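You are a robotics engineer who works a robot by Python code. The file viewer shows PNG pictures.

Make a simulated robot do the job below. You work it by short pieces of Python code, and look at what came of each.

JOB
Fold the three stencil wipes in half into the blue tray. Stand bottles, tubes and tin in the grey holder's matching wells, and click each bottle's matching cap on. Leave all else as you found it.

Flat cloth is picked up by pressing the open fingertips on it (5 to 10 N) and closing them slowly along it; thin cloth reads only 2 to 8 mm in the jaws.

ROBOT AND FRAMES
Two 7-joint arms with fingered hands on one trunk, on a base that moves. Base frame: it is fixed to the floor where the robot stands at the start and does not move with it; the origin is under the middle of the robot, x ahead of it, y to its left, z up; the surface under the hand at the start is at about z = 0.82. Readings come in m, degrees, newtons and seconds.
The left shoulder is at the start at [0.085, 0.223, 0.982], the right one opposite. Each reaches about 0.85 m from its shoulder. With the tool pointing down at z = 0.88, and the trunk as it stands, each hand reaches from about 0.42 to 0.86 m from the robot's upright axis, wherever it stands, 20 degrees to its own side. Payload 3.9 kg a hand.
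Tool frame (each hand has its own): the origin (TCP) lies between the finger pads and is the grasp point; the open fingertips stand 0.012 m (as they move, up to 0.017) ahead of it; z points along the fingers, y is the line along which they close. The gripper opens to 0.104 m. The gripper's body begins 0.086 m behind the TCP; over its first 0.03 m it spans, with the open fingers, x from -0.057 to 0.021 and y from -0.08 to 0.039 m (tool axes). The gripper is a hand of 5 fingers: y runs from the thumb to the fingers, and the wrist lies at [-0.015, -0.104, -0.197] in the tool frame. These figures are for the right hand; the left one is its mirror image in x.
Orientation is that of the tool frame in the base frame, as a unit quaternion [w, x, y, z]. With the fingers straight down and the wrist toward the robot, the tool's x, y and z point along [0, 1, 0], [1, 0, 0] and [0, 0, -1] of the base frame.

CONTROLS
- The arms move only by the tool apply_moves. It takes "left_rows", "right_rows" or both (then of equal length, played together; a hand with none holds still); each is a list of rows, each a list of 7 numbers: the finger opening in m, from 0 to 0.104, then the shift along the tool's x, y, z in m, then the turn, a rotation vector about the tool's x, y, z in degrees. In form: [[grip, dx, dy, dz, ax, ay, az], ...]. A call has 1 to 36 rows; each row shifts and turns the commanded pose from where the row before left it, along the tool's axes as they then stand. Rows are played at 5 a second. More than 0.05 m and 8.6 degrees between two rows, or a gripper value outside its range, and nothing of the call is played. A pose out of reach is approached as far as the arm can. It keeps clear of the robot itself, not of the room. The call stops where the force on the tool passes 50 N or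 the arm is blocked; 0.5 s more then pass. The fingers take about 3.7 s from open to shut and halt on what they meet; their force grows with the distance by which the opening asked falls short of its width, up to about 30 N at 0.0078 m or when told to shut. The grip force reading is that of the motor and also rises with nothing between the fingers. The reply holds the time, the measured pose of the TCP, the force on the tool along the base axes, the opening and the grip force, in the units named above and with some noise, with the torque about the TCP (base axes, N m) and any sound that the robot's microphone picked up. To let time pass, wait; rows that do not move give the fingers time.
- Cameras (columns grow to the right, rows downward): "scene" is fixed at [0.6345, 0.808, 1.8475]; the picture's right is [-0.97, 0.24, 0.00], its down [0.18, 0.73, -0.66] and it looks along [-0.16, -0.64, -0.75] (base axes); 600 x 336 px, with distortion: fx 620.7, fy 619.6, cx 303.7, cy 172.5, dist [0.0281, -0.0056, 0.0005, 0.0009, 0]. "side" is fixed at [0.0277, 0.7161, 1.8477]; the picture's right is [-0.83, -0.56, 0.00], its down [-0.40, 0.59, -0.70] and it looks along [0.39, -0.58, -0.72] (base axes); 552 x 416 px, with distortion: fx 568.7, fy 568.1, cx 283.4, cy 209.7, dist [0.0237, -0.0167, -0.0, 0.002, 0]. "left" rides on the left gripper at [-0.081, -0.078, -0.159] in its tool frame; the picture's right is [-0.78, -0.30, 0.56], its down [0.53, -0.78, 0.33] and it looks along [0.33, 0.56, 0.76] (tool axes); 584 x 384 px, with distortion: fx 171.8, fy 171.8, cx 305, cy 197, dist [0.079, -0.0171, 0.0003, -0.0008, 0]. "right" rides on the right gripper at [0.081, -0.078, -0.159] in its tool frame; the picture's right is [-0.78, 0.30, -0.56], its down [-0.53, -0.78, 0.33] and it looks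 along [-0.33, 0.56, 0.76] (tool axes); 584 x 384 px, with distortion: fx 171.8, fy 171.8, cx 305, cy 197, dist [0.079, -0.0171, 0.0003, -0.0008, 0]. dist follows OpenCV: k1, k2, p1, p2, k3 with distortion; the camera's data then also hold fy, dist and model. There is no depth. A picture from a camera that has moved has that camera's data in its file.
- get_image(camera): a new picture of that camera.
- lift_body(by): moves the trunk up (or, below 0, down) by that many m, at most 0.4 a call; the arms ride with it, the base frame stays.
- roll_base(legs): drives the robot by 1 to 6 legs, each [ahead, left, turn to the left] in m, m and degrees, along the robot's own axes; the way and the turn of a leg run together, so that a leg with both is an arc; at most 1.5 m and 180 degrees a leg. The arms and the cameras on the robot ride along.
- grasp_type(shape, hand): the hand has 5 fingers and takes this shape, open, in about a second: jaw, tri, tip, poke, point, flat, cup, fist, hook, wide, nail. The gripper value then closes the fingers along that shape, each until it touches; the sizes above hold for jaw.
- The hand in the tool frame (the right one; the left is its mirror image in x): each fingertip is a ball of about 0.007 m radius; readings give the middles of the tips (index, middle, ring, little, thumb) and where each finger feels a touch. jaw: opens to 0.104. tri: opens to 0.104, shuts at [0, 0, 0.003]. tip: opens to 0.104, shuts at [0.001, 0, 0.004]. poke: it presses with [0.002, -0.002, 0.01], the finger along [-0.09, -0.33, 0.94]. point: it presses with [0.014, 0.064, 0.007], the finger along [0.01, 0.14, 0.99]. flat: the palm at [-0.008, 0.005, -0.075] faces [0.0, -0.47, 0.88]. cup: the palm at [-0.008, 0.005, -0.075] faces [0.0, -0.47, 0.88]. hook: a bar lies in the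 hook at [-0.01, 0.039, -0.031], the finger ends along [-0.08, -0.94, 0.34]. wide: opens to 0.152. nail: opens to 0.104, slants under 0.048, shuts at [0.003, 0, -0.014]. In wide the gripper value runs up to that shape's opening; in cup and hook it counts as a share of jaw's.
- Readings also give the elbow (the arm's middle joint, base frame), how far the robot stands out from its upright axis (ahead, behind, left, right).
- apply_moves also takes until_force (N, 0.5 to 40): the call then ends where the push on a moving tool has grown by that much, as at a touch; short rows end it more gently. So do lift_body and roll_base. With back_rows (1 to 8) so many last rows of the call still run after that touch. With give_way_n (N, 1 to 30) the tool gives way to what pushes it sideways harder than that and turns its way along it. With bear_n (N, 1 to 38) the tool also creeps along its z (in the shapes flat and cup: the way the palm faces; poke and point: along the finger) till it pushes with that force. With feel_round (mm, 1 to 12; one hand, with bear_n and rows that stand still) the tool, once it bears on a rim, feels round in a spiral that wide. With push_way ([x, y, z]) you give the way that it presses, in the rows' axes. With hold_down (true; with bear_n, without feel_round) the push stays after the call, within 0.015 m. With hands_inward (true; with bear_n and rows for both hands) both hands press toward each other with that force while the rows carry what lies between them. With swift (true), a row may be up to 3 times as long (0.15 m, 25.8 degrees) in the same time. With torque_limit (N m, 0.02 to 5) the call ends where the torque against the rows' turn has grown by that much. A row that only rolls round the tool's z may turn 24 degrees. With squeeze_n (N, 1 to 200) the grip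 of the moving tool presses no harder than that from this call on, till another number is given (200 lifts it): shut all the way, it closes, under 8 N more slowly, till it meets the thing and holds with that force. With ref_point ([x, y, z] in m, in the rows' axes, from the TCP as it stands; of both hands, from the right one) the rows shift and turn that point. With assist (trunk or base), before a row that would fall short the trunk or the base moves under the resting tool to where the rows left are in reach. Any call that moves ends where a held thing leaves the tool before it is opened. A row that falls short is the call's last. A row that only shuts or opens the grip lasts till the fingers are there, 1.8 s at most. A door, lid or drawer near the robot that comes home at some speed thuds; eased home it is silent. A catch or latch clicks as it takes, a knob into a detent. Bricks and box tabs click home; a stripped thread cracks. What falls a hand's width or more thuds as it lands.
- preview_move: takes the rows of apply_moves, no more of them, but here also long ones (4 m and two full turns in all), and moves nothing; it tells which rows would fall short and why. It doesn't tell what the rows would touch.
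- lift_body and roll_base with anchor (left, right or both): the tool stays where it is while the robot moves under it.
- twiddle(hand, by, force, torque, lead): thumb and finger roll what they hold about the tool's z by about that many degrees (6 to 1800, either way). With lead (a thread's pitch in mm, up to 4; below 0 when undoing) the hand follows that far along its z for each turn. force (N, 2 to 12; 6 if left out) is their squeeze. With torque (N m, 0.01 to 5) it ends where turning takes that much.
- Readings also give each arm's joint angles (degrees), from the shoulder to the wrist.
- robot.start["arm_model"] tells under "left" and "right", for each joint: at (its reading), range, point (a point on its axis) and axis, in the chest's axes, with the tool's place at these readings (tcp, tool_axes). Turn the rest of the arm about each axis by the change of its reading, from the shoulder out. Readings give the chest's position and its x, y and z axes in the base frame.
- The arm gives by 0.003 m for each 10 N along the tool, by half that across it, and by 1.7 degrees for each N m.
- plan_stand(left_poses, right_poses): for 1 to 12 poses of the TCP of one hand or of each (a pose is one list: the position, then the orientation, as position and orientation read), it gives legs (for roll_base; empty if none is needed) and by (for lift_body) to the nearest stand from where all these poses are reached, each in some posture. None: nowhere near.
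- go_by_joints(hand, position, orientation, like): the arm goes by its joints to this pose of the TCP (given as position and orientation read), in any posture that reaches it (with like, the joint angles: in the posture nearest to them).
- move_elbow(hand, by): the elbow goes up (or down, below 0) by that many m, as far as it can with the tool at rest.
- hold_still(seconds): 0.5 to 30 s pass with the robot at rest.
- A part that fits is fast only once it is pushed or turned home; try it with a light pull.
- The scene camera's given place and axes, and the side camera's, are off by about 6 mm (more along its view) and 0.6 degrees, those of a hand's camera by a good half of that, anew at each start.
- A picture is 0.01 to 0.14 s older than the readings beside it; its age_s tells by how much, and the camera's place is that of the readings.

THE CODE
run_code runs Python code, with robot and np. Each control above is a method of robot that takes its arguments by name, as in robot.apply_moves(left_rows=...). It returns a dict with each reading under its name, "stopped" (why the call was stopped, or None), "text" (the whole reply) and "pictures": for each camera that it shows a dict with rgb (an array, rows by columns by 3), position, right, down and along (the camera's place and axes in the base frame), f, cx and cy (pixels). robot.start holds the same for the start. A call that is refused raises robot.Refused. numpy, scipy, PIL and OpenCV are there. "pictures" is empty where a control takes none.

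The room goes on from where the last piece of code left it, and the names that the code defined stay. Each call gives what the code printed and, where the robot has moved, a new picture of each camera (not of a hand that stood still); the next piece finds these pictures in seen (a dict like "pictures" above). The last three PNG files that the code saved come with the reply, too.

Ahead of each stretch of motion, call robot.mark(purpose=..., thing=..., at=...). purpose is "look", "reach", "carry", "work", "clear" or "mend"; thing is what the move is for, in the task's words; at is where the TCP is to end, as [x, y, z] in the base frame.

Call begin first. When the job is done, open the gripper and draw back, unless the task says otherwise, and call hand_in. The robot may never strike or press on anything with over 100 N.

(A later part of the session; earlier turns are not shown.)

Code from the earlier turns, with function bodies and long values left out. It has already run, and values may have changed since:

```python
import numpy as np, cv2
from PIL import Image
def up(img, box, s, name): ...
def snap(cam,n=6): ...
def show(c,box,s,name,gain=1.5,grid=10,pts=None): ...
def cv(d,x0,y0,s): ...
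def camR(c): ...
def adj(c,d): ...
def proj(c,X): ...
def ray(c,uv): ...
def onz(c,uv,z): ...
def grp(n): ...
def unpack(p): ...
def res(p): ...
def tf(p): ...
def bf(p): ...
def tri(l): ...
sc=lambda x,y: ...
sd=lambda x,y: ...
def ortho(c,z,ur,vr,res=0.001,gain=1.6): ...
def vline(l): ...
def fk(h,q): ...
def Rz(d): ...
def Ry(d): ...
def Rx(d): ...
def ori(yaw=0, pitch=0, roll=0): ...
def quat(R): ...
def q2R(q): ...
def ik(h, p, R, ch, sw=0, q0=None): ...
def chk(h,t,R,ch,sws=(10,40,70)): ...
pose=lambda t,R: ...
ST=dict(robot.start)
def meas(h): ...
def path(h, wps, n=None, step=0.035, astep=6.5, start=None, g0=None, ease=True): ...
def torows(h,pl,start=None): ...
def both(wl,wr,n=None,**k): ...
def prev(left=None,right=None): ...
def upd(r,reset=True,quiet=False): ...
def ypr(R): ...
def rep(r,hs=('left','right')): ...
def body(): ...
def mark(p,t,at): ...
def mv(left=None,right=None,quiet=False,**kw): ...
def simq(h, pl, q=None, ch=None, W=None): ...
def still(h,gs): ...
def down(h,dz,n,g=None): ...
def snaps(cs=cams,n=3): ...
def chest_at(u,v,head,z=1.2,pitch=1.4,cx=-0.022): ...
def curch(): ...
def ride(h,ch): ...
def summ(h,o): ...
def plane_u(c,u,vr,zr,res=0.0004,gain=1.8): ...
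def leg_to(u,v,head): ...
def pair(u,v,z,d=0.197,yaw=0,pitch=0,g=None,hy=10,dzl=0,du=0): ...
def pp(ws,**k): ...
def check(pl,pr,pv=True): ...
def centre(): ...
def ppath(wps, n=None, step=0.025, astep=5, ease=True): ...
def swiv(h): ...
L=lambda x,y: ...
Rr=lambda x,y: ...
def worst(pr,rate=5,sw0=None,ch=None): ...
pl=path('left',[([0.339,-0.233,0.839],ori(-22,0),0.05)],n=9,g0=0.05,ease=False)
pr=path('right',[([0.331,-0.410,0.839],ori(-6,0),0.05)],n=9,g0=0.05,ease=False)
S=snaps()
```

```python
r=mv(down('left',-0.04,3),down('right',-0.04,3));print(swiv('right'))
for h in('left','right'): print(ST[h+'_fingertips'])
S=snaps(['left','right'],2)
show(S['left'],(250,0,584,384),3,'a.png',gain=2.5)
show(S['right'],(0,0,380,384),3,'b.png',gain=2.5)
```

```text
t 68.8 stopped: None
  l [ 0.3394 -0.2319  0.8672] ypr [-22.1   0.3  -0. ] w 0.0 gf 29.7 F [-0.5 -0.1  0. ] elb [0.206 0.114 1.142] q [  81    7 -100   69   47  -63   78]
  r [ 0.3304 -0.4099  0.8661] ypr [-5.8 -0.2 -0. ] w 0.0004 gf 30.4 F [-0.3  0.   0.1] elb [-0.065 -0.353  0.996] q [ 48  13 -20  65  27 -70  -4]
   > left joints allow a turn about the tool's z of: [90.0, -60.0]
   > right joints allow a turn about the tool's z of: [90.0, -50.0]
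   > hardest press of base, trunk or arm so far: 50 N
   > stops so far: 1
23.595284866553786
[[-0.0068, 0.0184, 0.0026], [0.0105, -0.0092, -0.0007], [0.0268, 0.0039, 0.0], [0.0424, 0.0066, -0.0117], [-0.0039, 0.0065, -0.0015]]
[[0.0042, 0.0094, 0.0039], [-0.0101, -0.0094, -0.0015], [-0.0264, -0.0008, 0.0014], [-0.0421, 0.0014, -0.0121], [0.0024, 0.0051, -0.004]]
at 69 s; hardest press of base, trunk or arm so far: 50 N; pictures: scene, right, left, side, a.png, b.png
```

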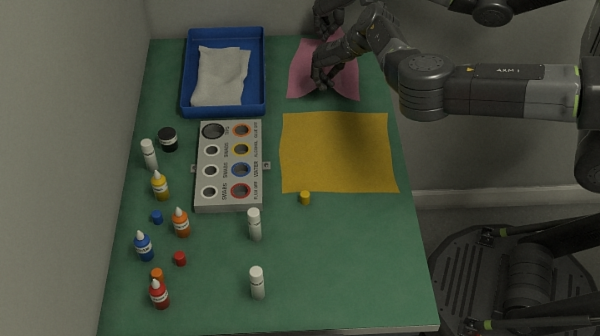

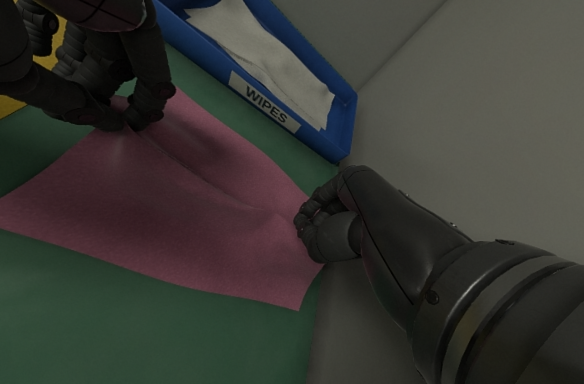

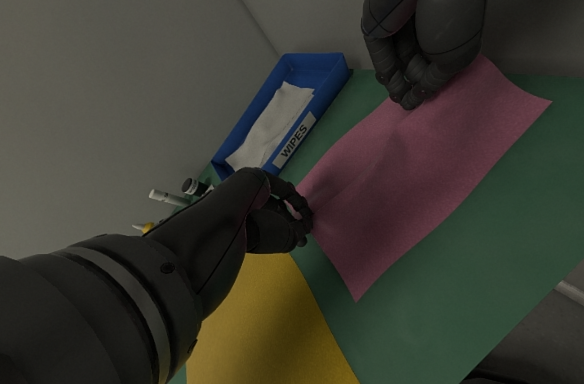

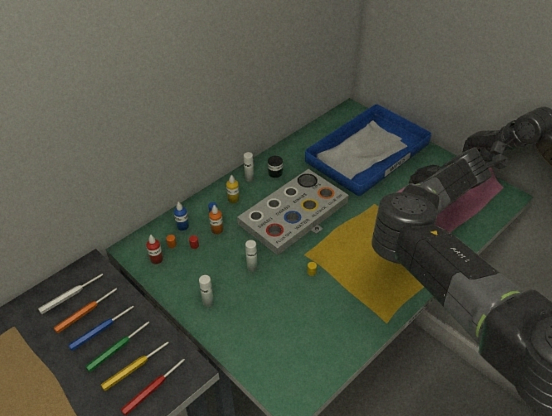

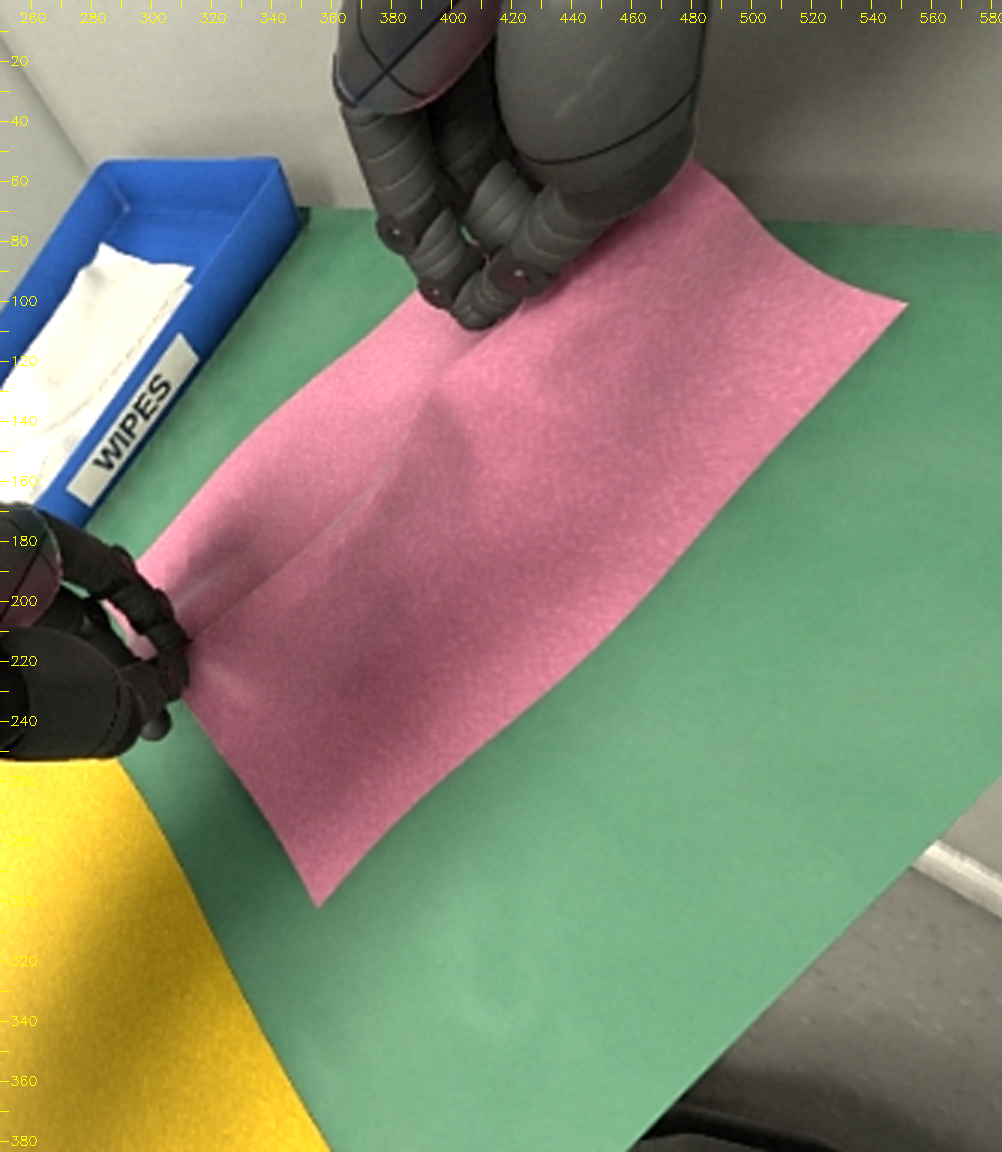

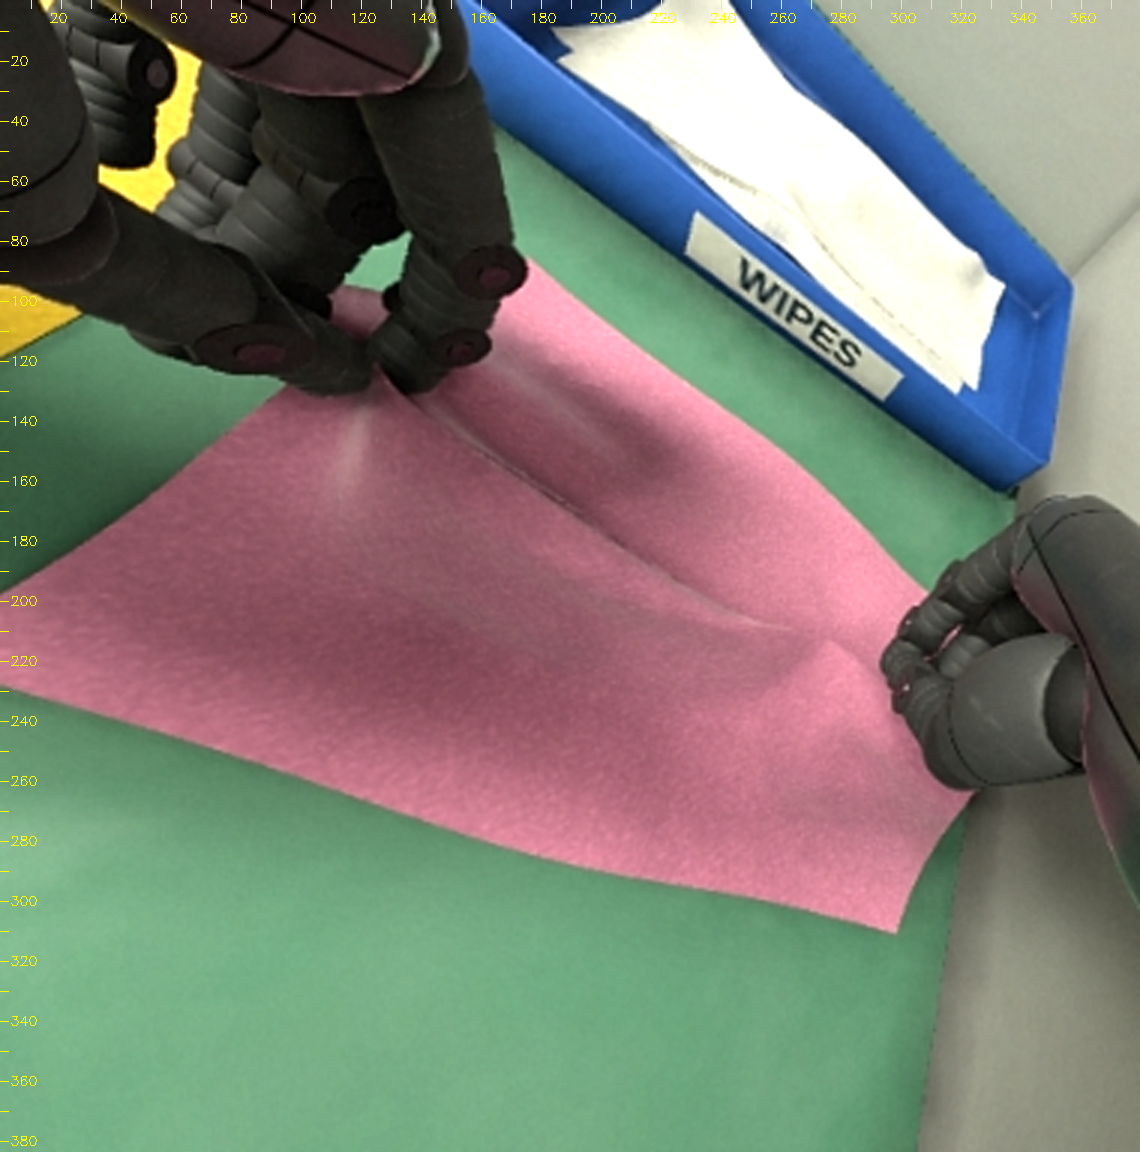

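```python
pl,pr=both([([0.333,-0.232,0.93],),([0.305,-0.232,1.0],ori(-22,2))],[([0.324,-0.410,0.93],),([0.300,-0.410,1.0],ori(-6,2))],n=5)
check(pl,pr);w=worst(pr,4)
if w>-0.415:
    mark('work','pink stencil wipe',[0.30,-0.41,1.0])
    r=mv(pl,pr);print(swiv('right'))
S=snaps()
show(S['left'],(290,30,584,300),4,'a.png',gain=2.5)
show(S['right'],(60,60,360,320),4,'b.png',gain=2.5)
show(S['scene'],(290,0,400,110),8,'c.png',gain=2)
```

```text
left err 0.000 margin [ 77  31  48  61 110  38  93] elbow v 0.116..0.126 z>1.15 end [ 93  10 -94  83  54 -77  79] [0.22 0.13 1.21]
    right err 0.000 margin [115  36 128  62 134  26 168] elbow v -0.380..-0.357 z>1.00 end [ 53  17 -17  82  30 -89   1] [-0.06 -0.38  1.02]
    cams 0.044  sep 0.177..0.178  rows 5
PREVIEW every row is in reach
left fingertips at the last pose, as now bent (base frame): [[0.266, -0.302, 0.994], [0.253, -0.273, 0.997], [0.273, -0.266, 0.996], [0.283, -0.254, 1.009], [0.258, -0.293, 0.998]]
right fingertips at the last pose, as now bent (base frame): [[0.225, -0.46, 0.996], [0.201, -0.467, 1.0], [0.205, -0.486, 0.999], [0.202, -0.501, 1.012], [0.219, -0.46, 1.004]]
    worst elbow v, wrist v, J4, J6, err [(-0.366, -0.414, 66, -71, 0.0), (-0.381, -0.414, 69, -74, 0.0), (-0.399, -0.414, 73, -77, 0.0), (-0.416, -0.414, 78, -79, 0.0), (-0.431, -0.413, 81, -80, 0.0)]
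at 69 s; hardest press of base, trunk or arm so far: 50 N; pictures: scene, side, a.png, b.png, c.png
```

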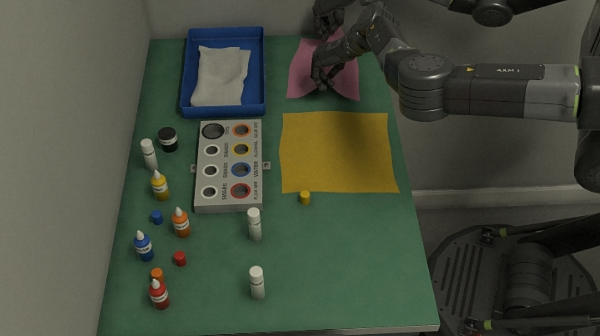

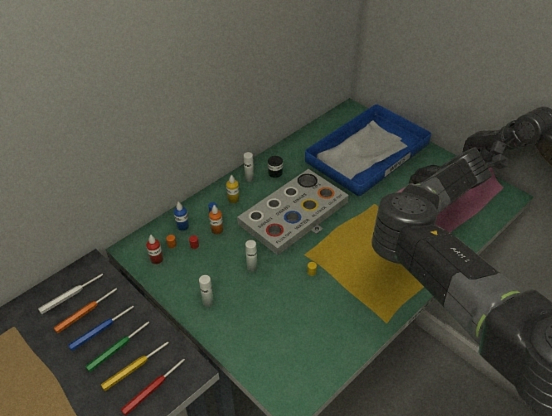

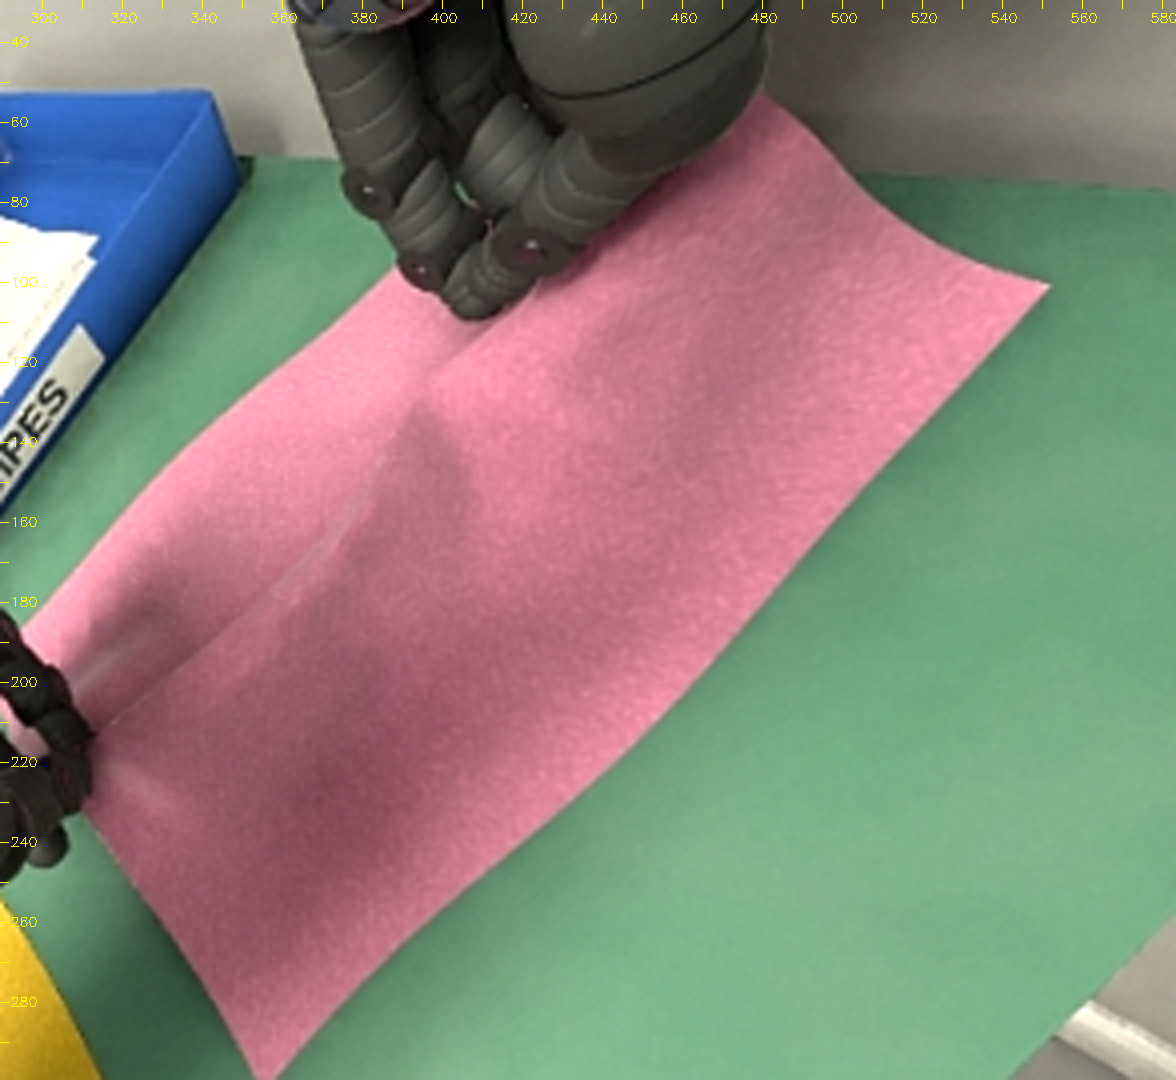

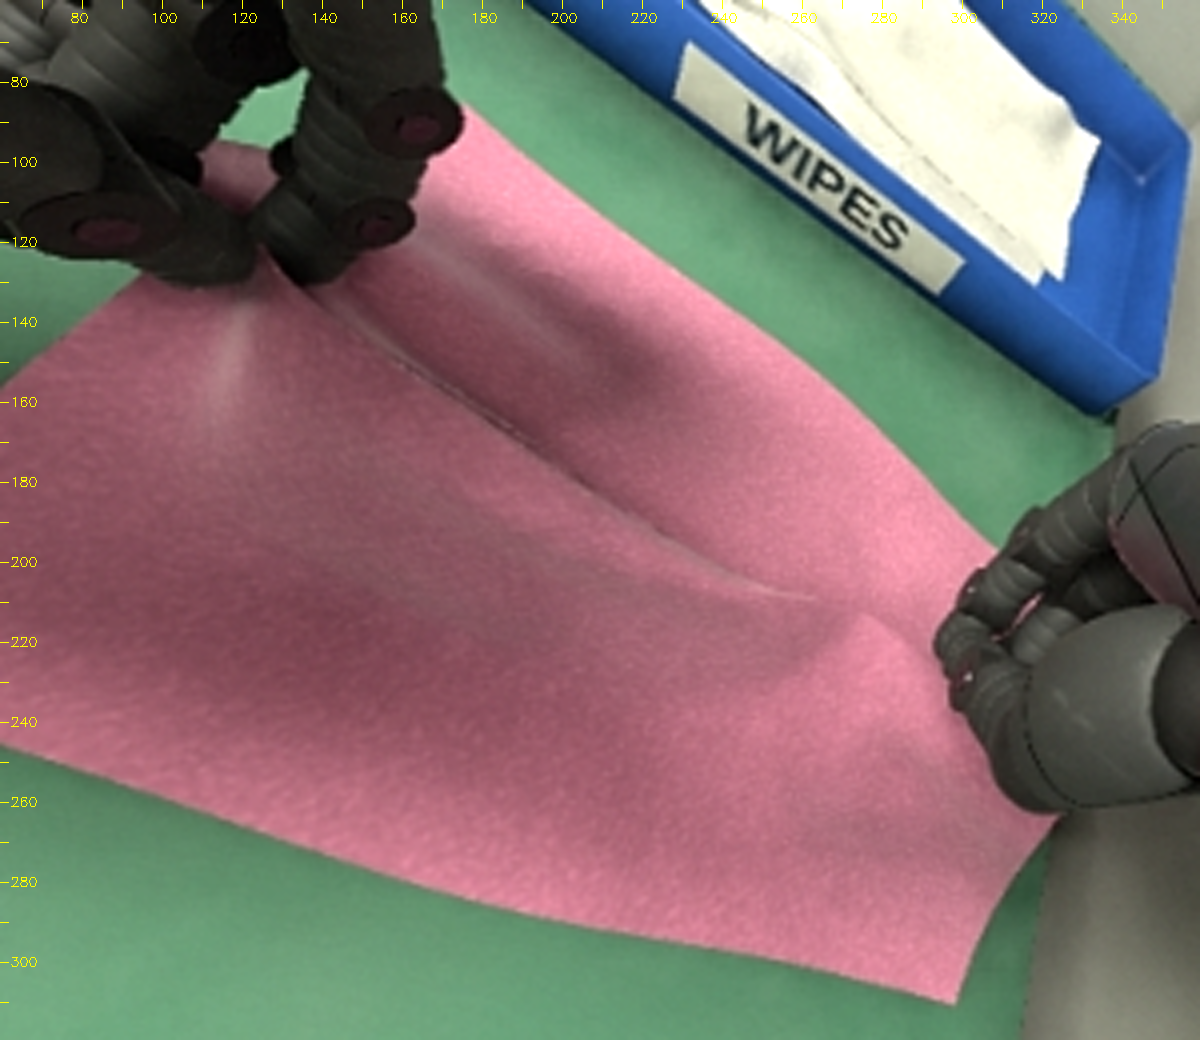

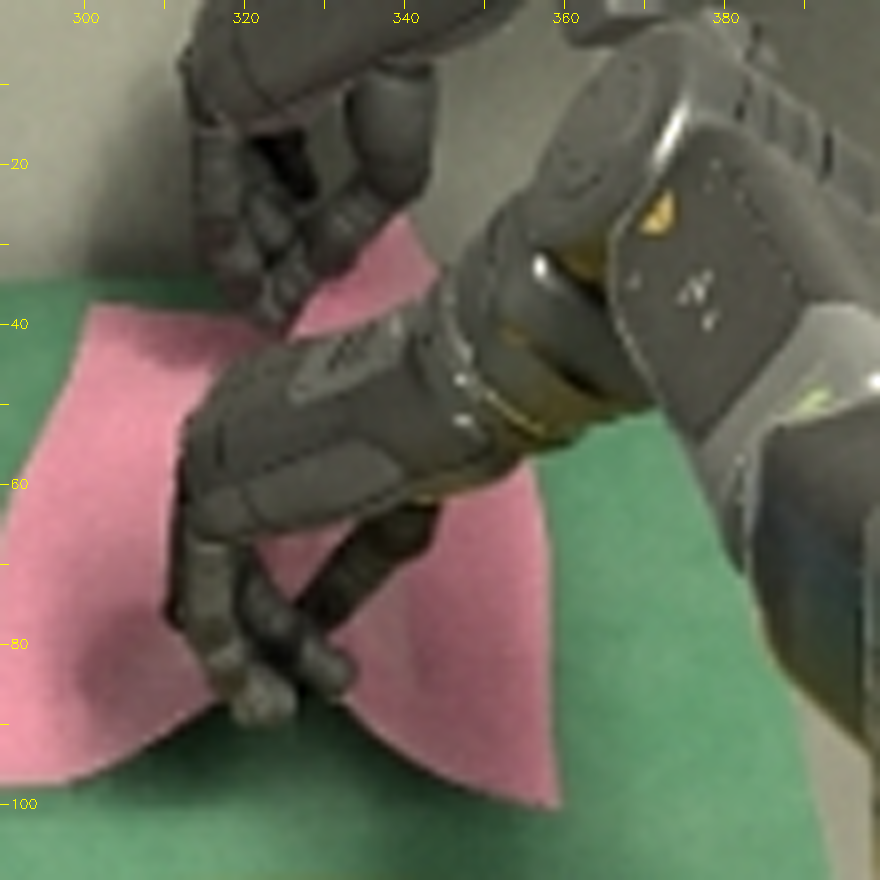

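```python
print('ridge knob',tf(tri([(S['left'],(395.5,124)),(S['right'],(274,213))])))
print('edge peak',tf(tri([(S['left'],(480,53)),(S['scene'],(339.5,26.5))])))
print('NR corner',tf(tri([(S['left'],(552,101)),(S['right'],(298,310))])))
print('FR corner',tf(onz(S['scene'],(300.5,38),0.822)))
Image.fromarray(np.hstack([ortho(S[k],0.835,(0.22,0.45),(-0.49,-0.28),0.0003,gain=2.5) for k in('left','right')])).save('a.png')
show(S['side'],(380,130,530,250),8,'b.png',gain=2.2)
```

```text
ridge knob [ 0.3264 -0.3695  0.8791]
edge peak [ 0.297  -0.4191  0.8923]
NR corner [ 0.2564 -0.4527  0.8253]
FR corner [ 0.3939 -0.461   0.822 ]
at 69 s; hardest press of base, trunk or arm so far: 50 N; pictures: a.png, b.png
```

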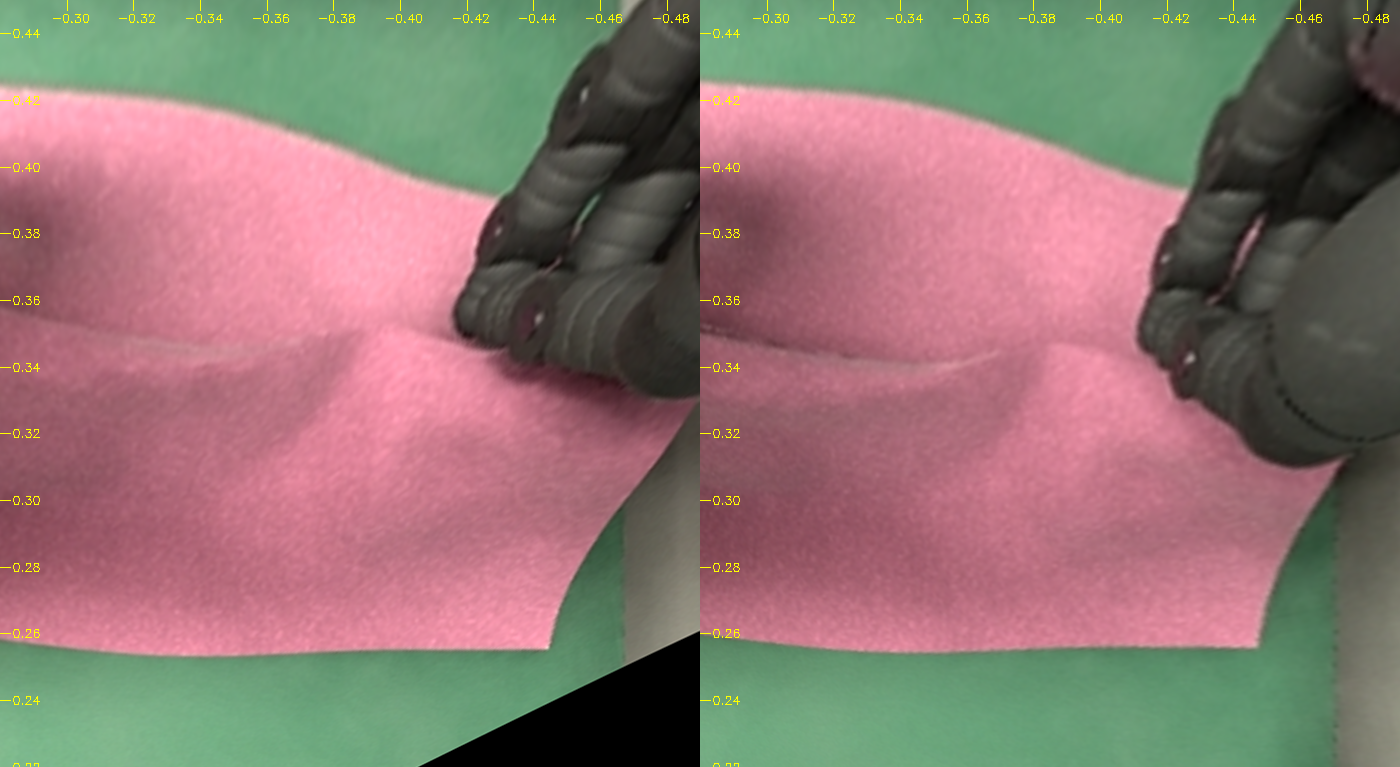

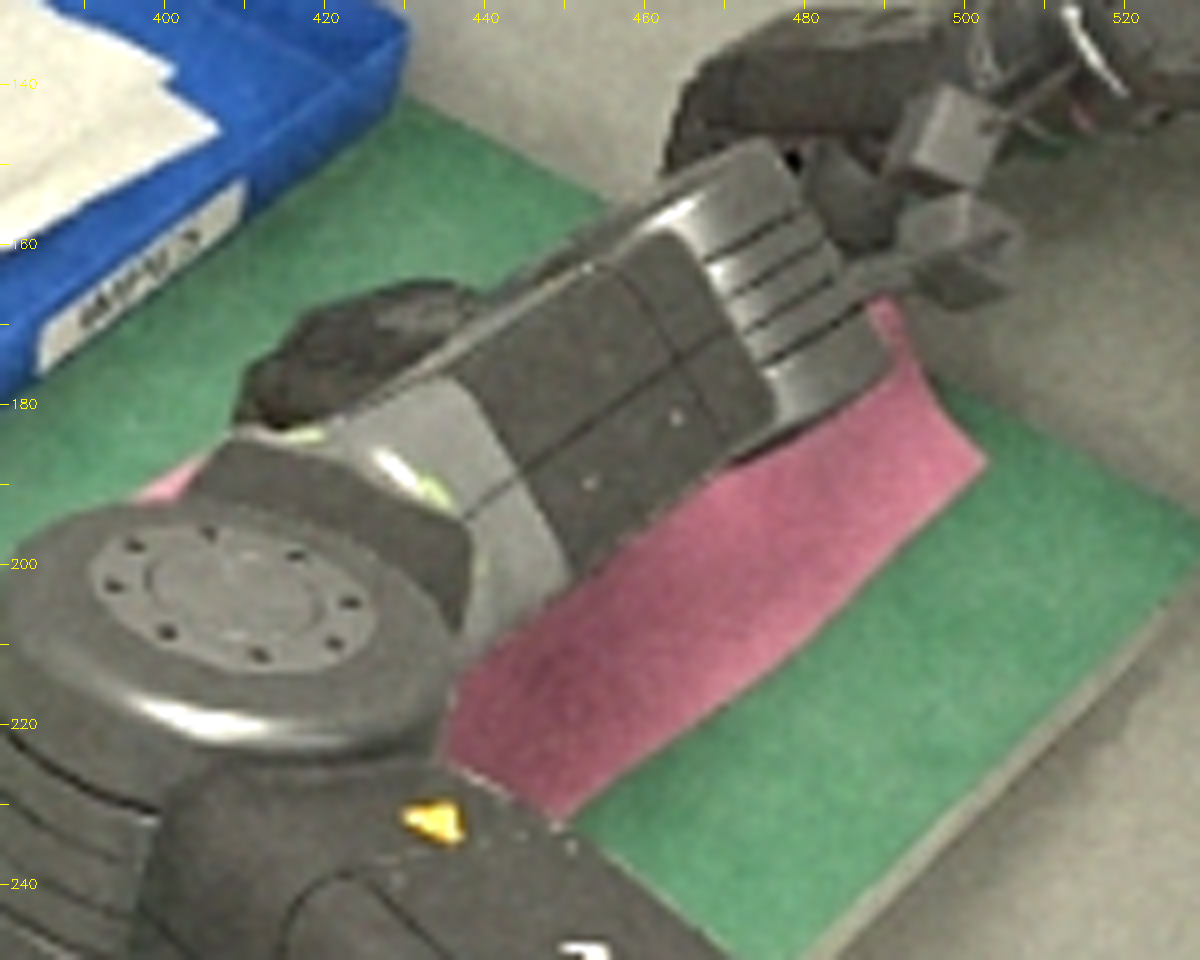

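```python
pl,pr=both([([0.333,-0.226,0.93],ori(-24,0)),([0.300,-0.209,1.0],ori(-27,2))],[([0.326,-0.404,0.93],),([0.300,-0.387,1.0],ori(-6,2))],n=4,ease=False)
check(pl,pr,False);w=worst(pr,4)
if w>-0.415:
    mark('work','pink stencil wipe',[0.30,-0.387,1.0])
    r=mv(pl,pr);print(swiv('right'))
S=snaps()
show(S['left'],(290,30,584,300),4,'a.png',gain=2.5)
show(S['right'],(60,60,360,320),4,'b.png',gain=2.5)
show(S['scene'],(290,0,400,110),8,'c.png',gain=2)
```

```text
left err 0.000 margin [ 76  32  49  54 110  41  96] elbow v 0.121..0.157 z>1.16 end [ 94  15 -95  90  54 -74  76] [0.22 0.16 1.21]
    right err 0.000 margin [116  36 128  60 136  25 169] elbow v -0.371..-0.359 z>1.00 end [ 52  15 -18  84  28 -90   3] [-0.06 -0.37  1.02]
    cams 0.047  sep 0.178..0.179  rows 4
    worst elbow v, wrist v, J4, J6, err [(-0.368, -0.412, 67, -73, 0.0), (-0.383, -0.407, 71, -77, 0.0), (-0.399, -0.4, 77, -80, 0.0), (-0.415, -0.39, 84, -83, 0.0)]
at 69 s; hardest press of base, trunk or arm so far: 50 N; pictures: a.png, b.png, c.png
```

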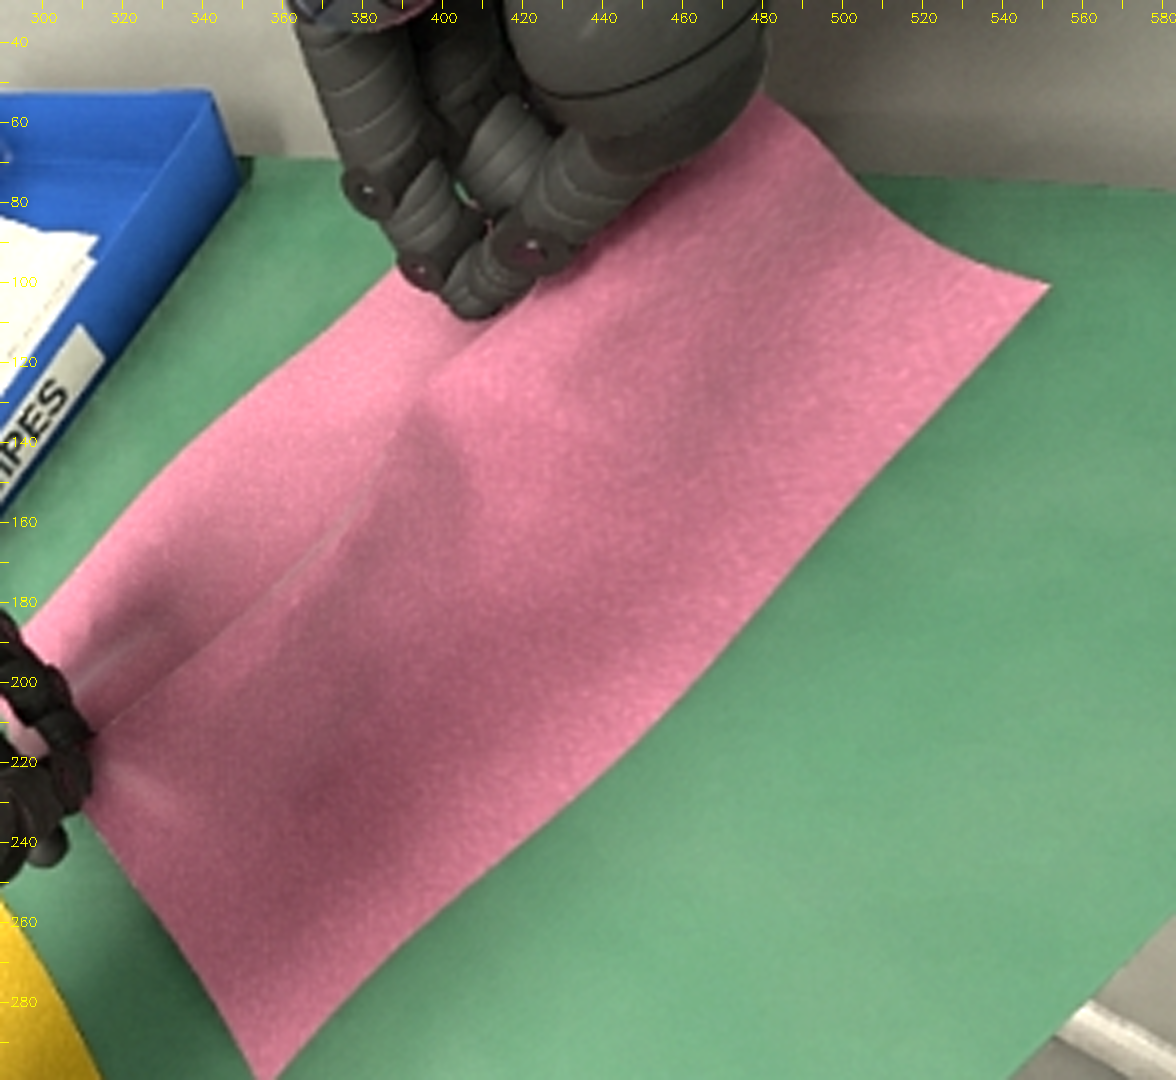

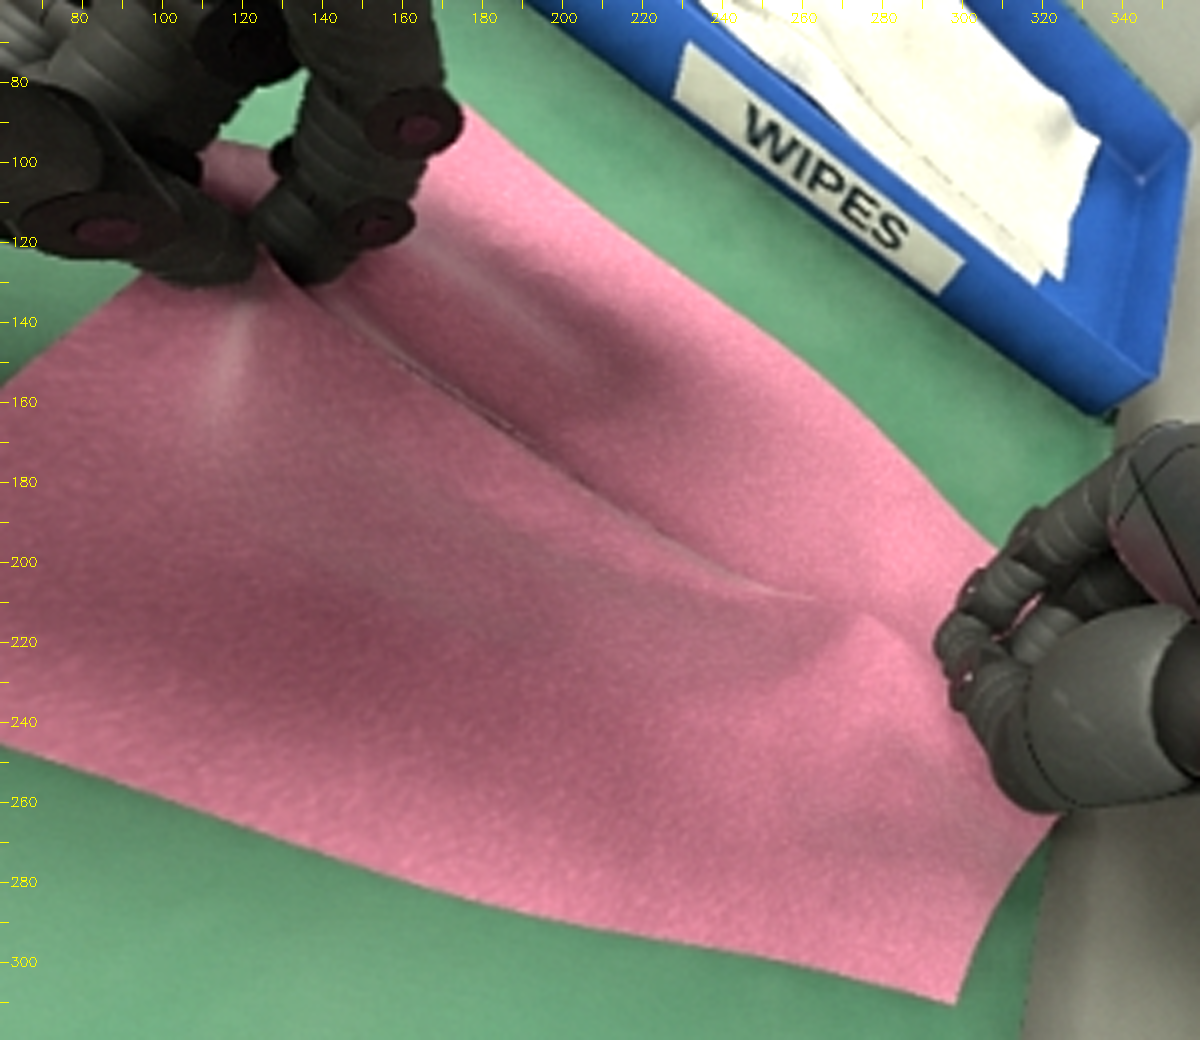

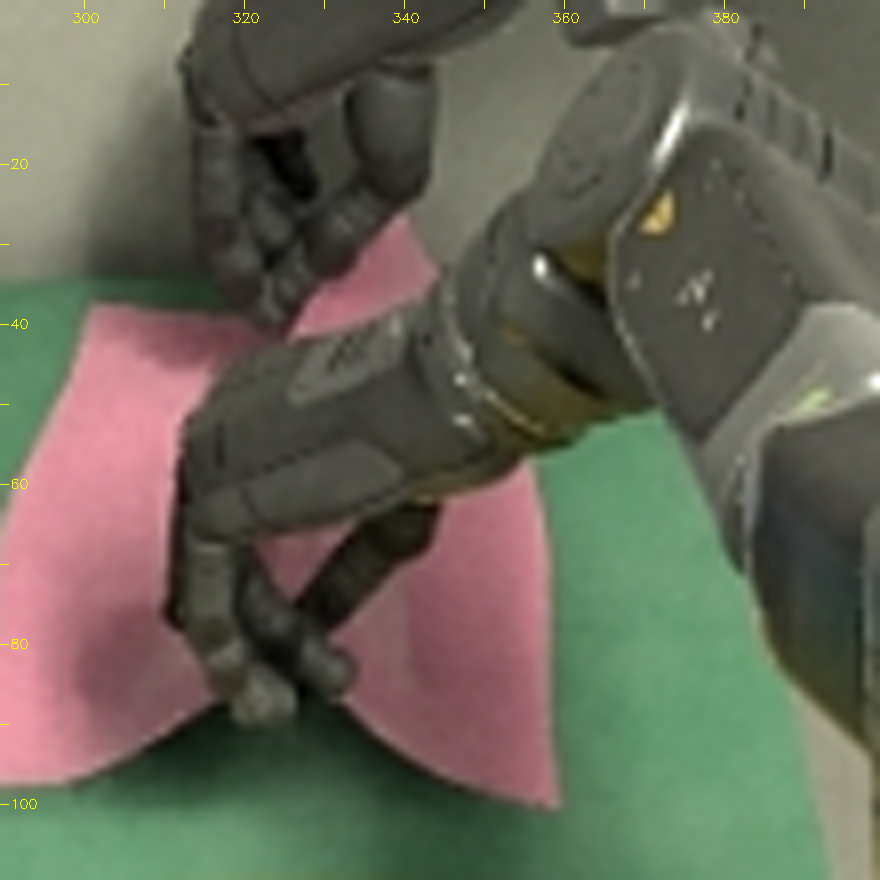

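```python
mark('work','pink stencil wipe',[0.30,-0.387,1.0])
r=mv(pl[:2],pr[:2]);print(swiv('right'))
S=snaps(['left','right','scene'],2)
show(S['left'],(290,30,584,300),4,'a.png',gain=2.5)
show(S['scene'],(290,0,400,110),8,'c.png',gain=2)
```

```text
t 70.0 stopped: stopped in row 2 (right hand): the held thing left the tool; the commanded pose is now the measured one
  l [ 0.3315 -0.2243  0.9353] ypr [-24.3   0.1   0.1] w 0.0 gf 29.6 F [-0.2  0.1 -0.2] elb [0.216 0.133 1.181] q [ 88  11 -98  78  52 -68  75]
  r [ 0.3248 -0.4039  0.936 ] ypr [-6. -0.  0.] w 0.0004 gf 29.8 F [-0.3  0.5  0.2] elb [-0.056 -0.362  1.013] q [ 52  14 -19  72  27 -80  -1]
   > left joints allow a turn about the tool's z of: [100.0, -70.0]
   > right joints allow a turn about the tool's z of: [100.0, -60.0]
   > hardest press of base, trunk or arm so far: 50 N
   > stops so far: 1
   > stopped in row 2 (right hand): the held thing left the tool; the commanded pose is now the measured one
23.447128210449467
at 70 s; hardest press of base, trunk or arm so far: 50 N; pictures: scene, right, left, side, a.png, c.png
```

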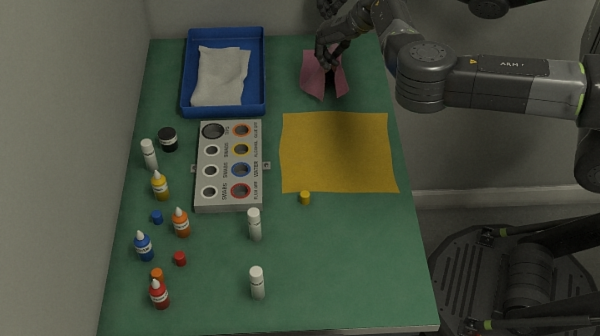

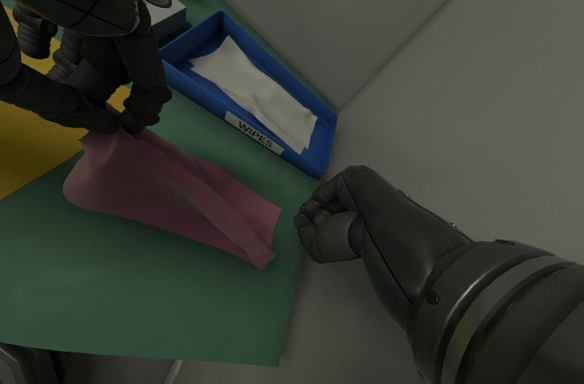

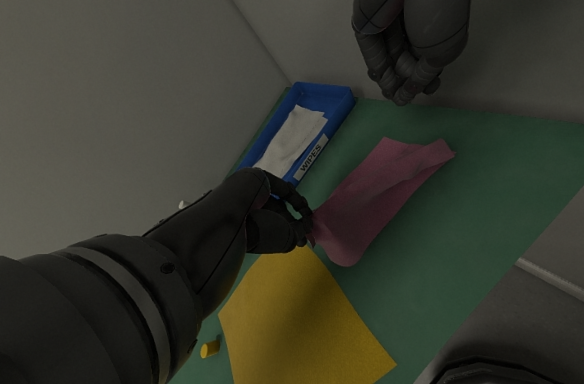

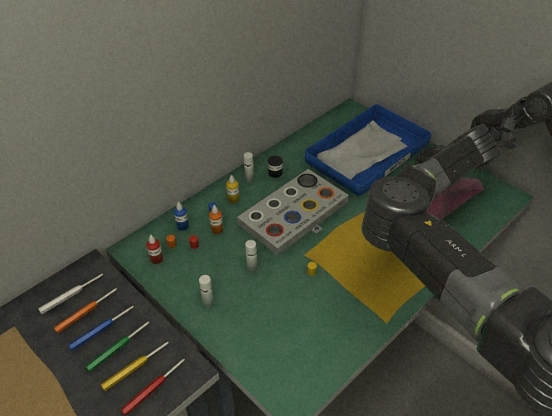

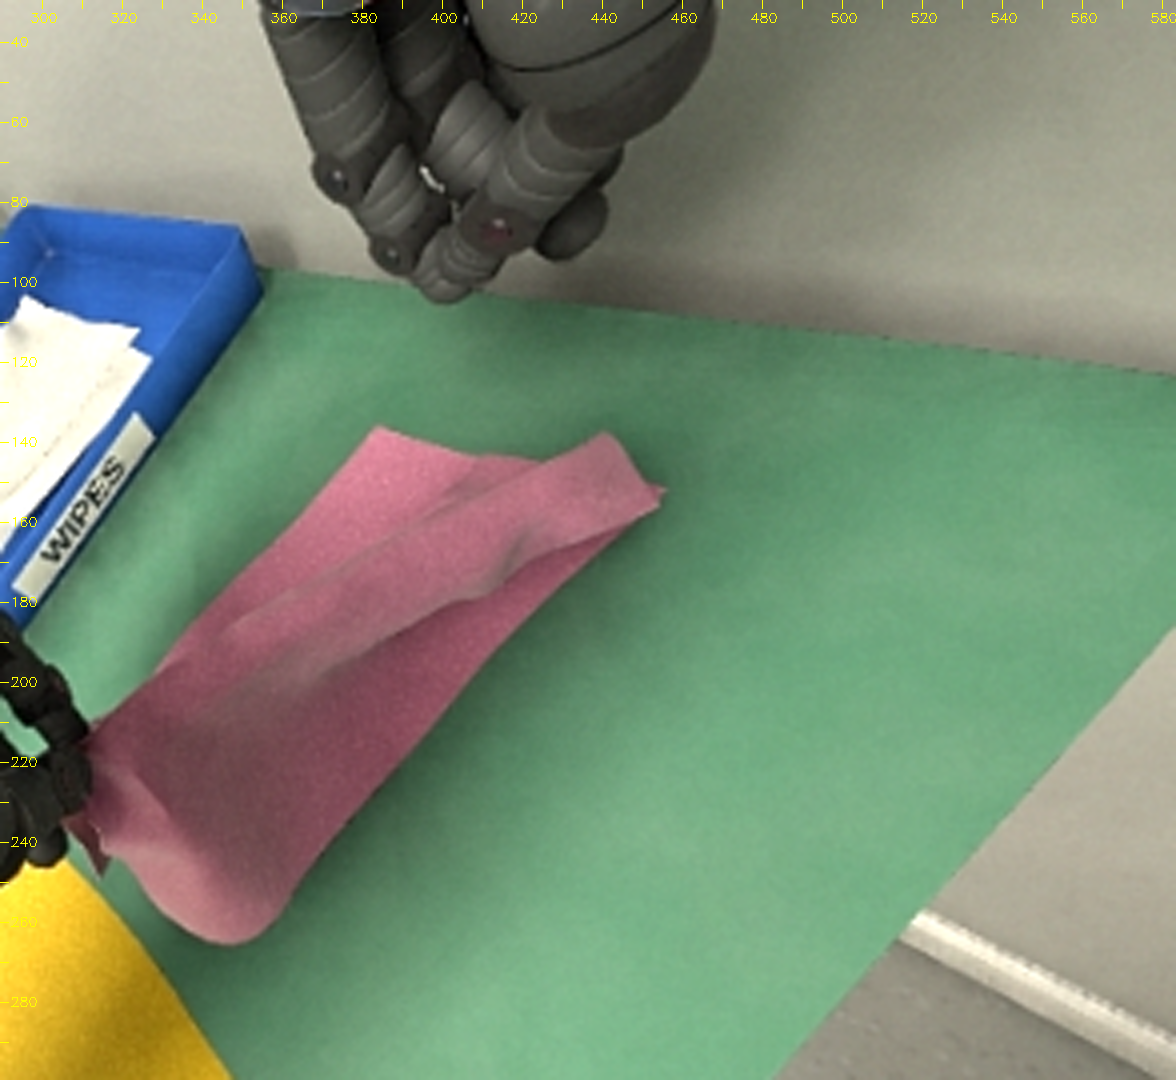

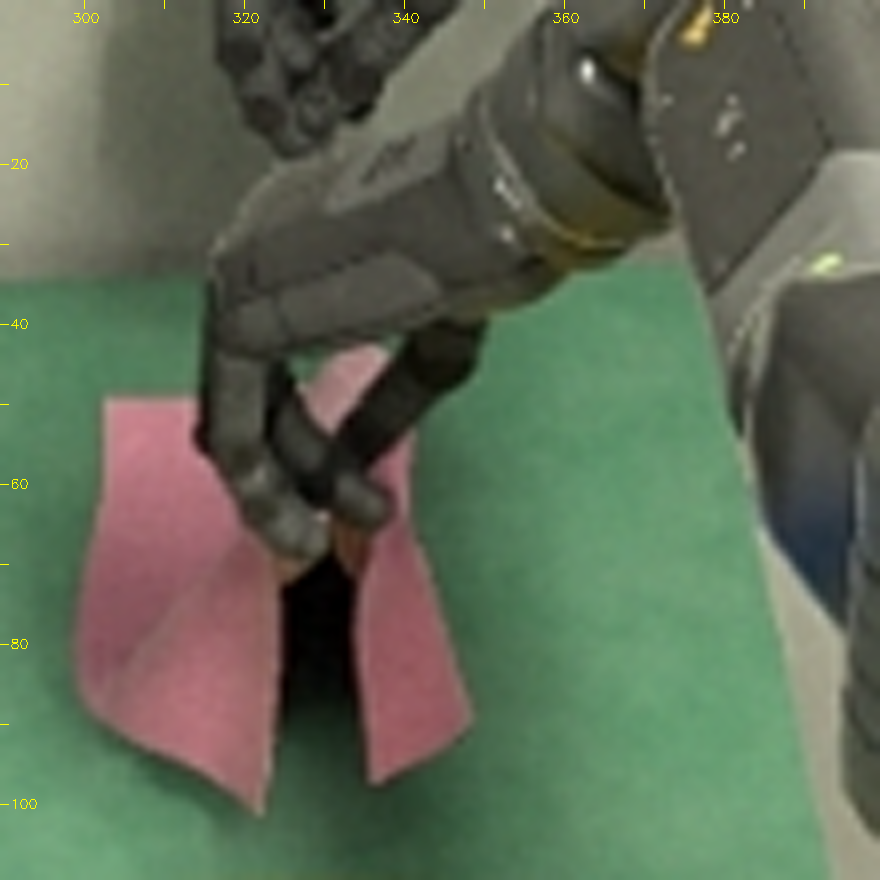

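```python
S=snaps(n=5)
show(S['left'],(340,110,480,230),9,'a.png',gain=3)
show(S['right'],(170,150,310,290),8,'b.png',gain=3)
show(S['side'],(410,160,510,240),10,'c.png',gain=2.5)
```

```text
at 72 s; hardest press of base, trunk or arm so far: 50 N; pictures: a.png, b.png, c.png
```

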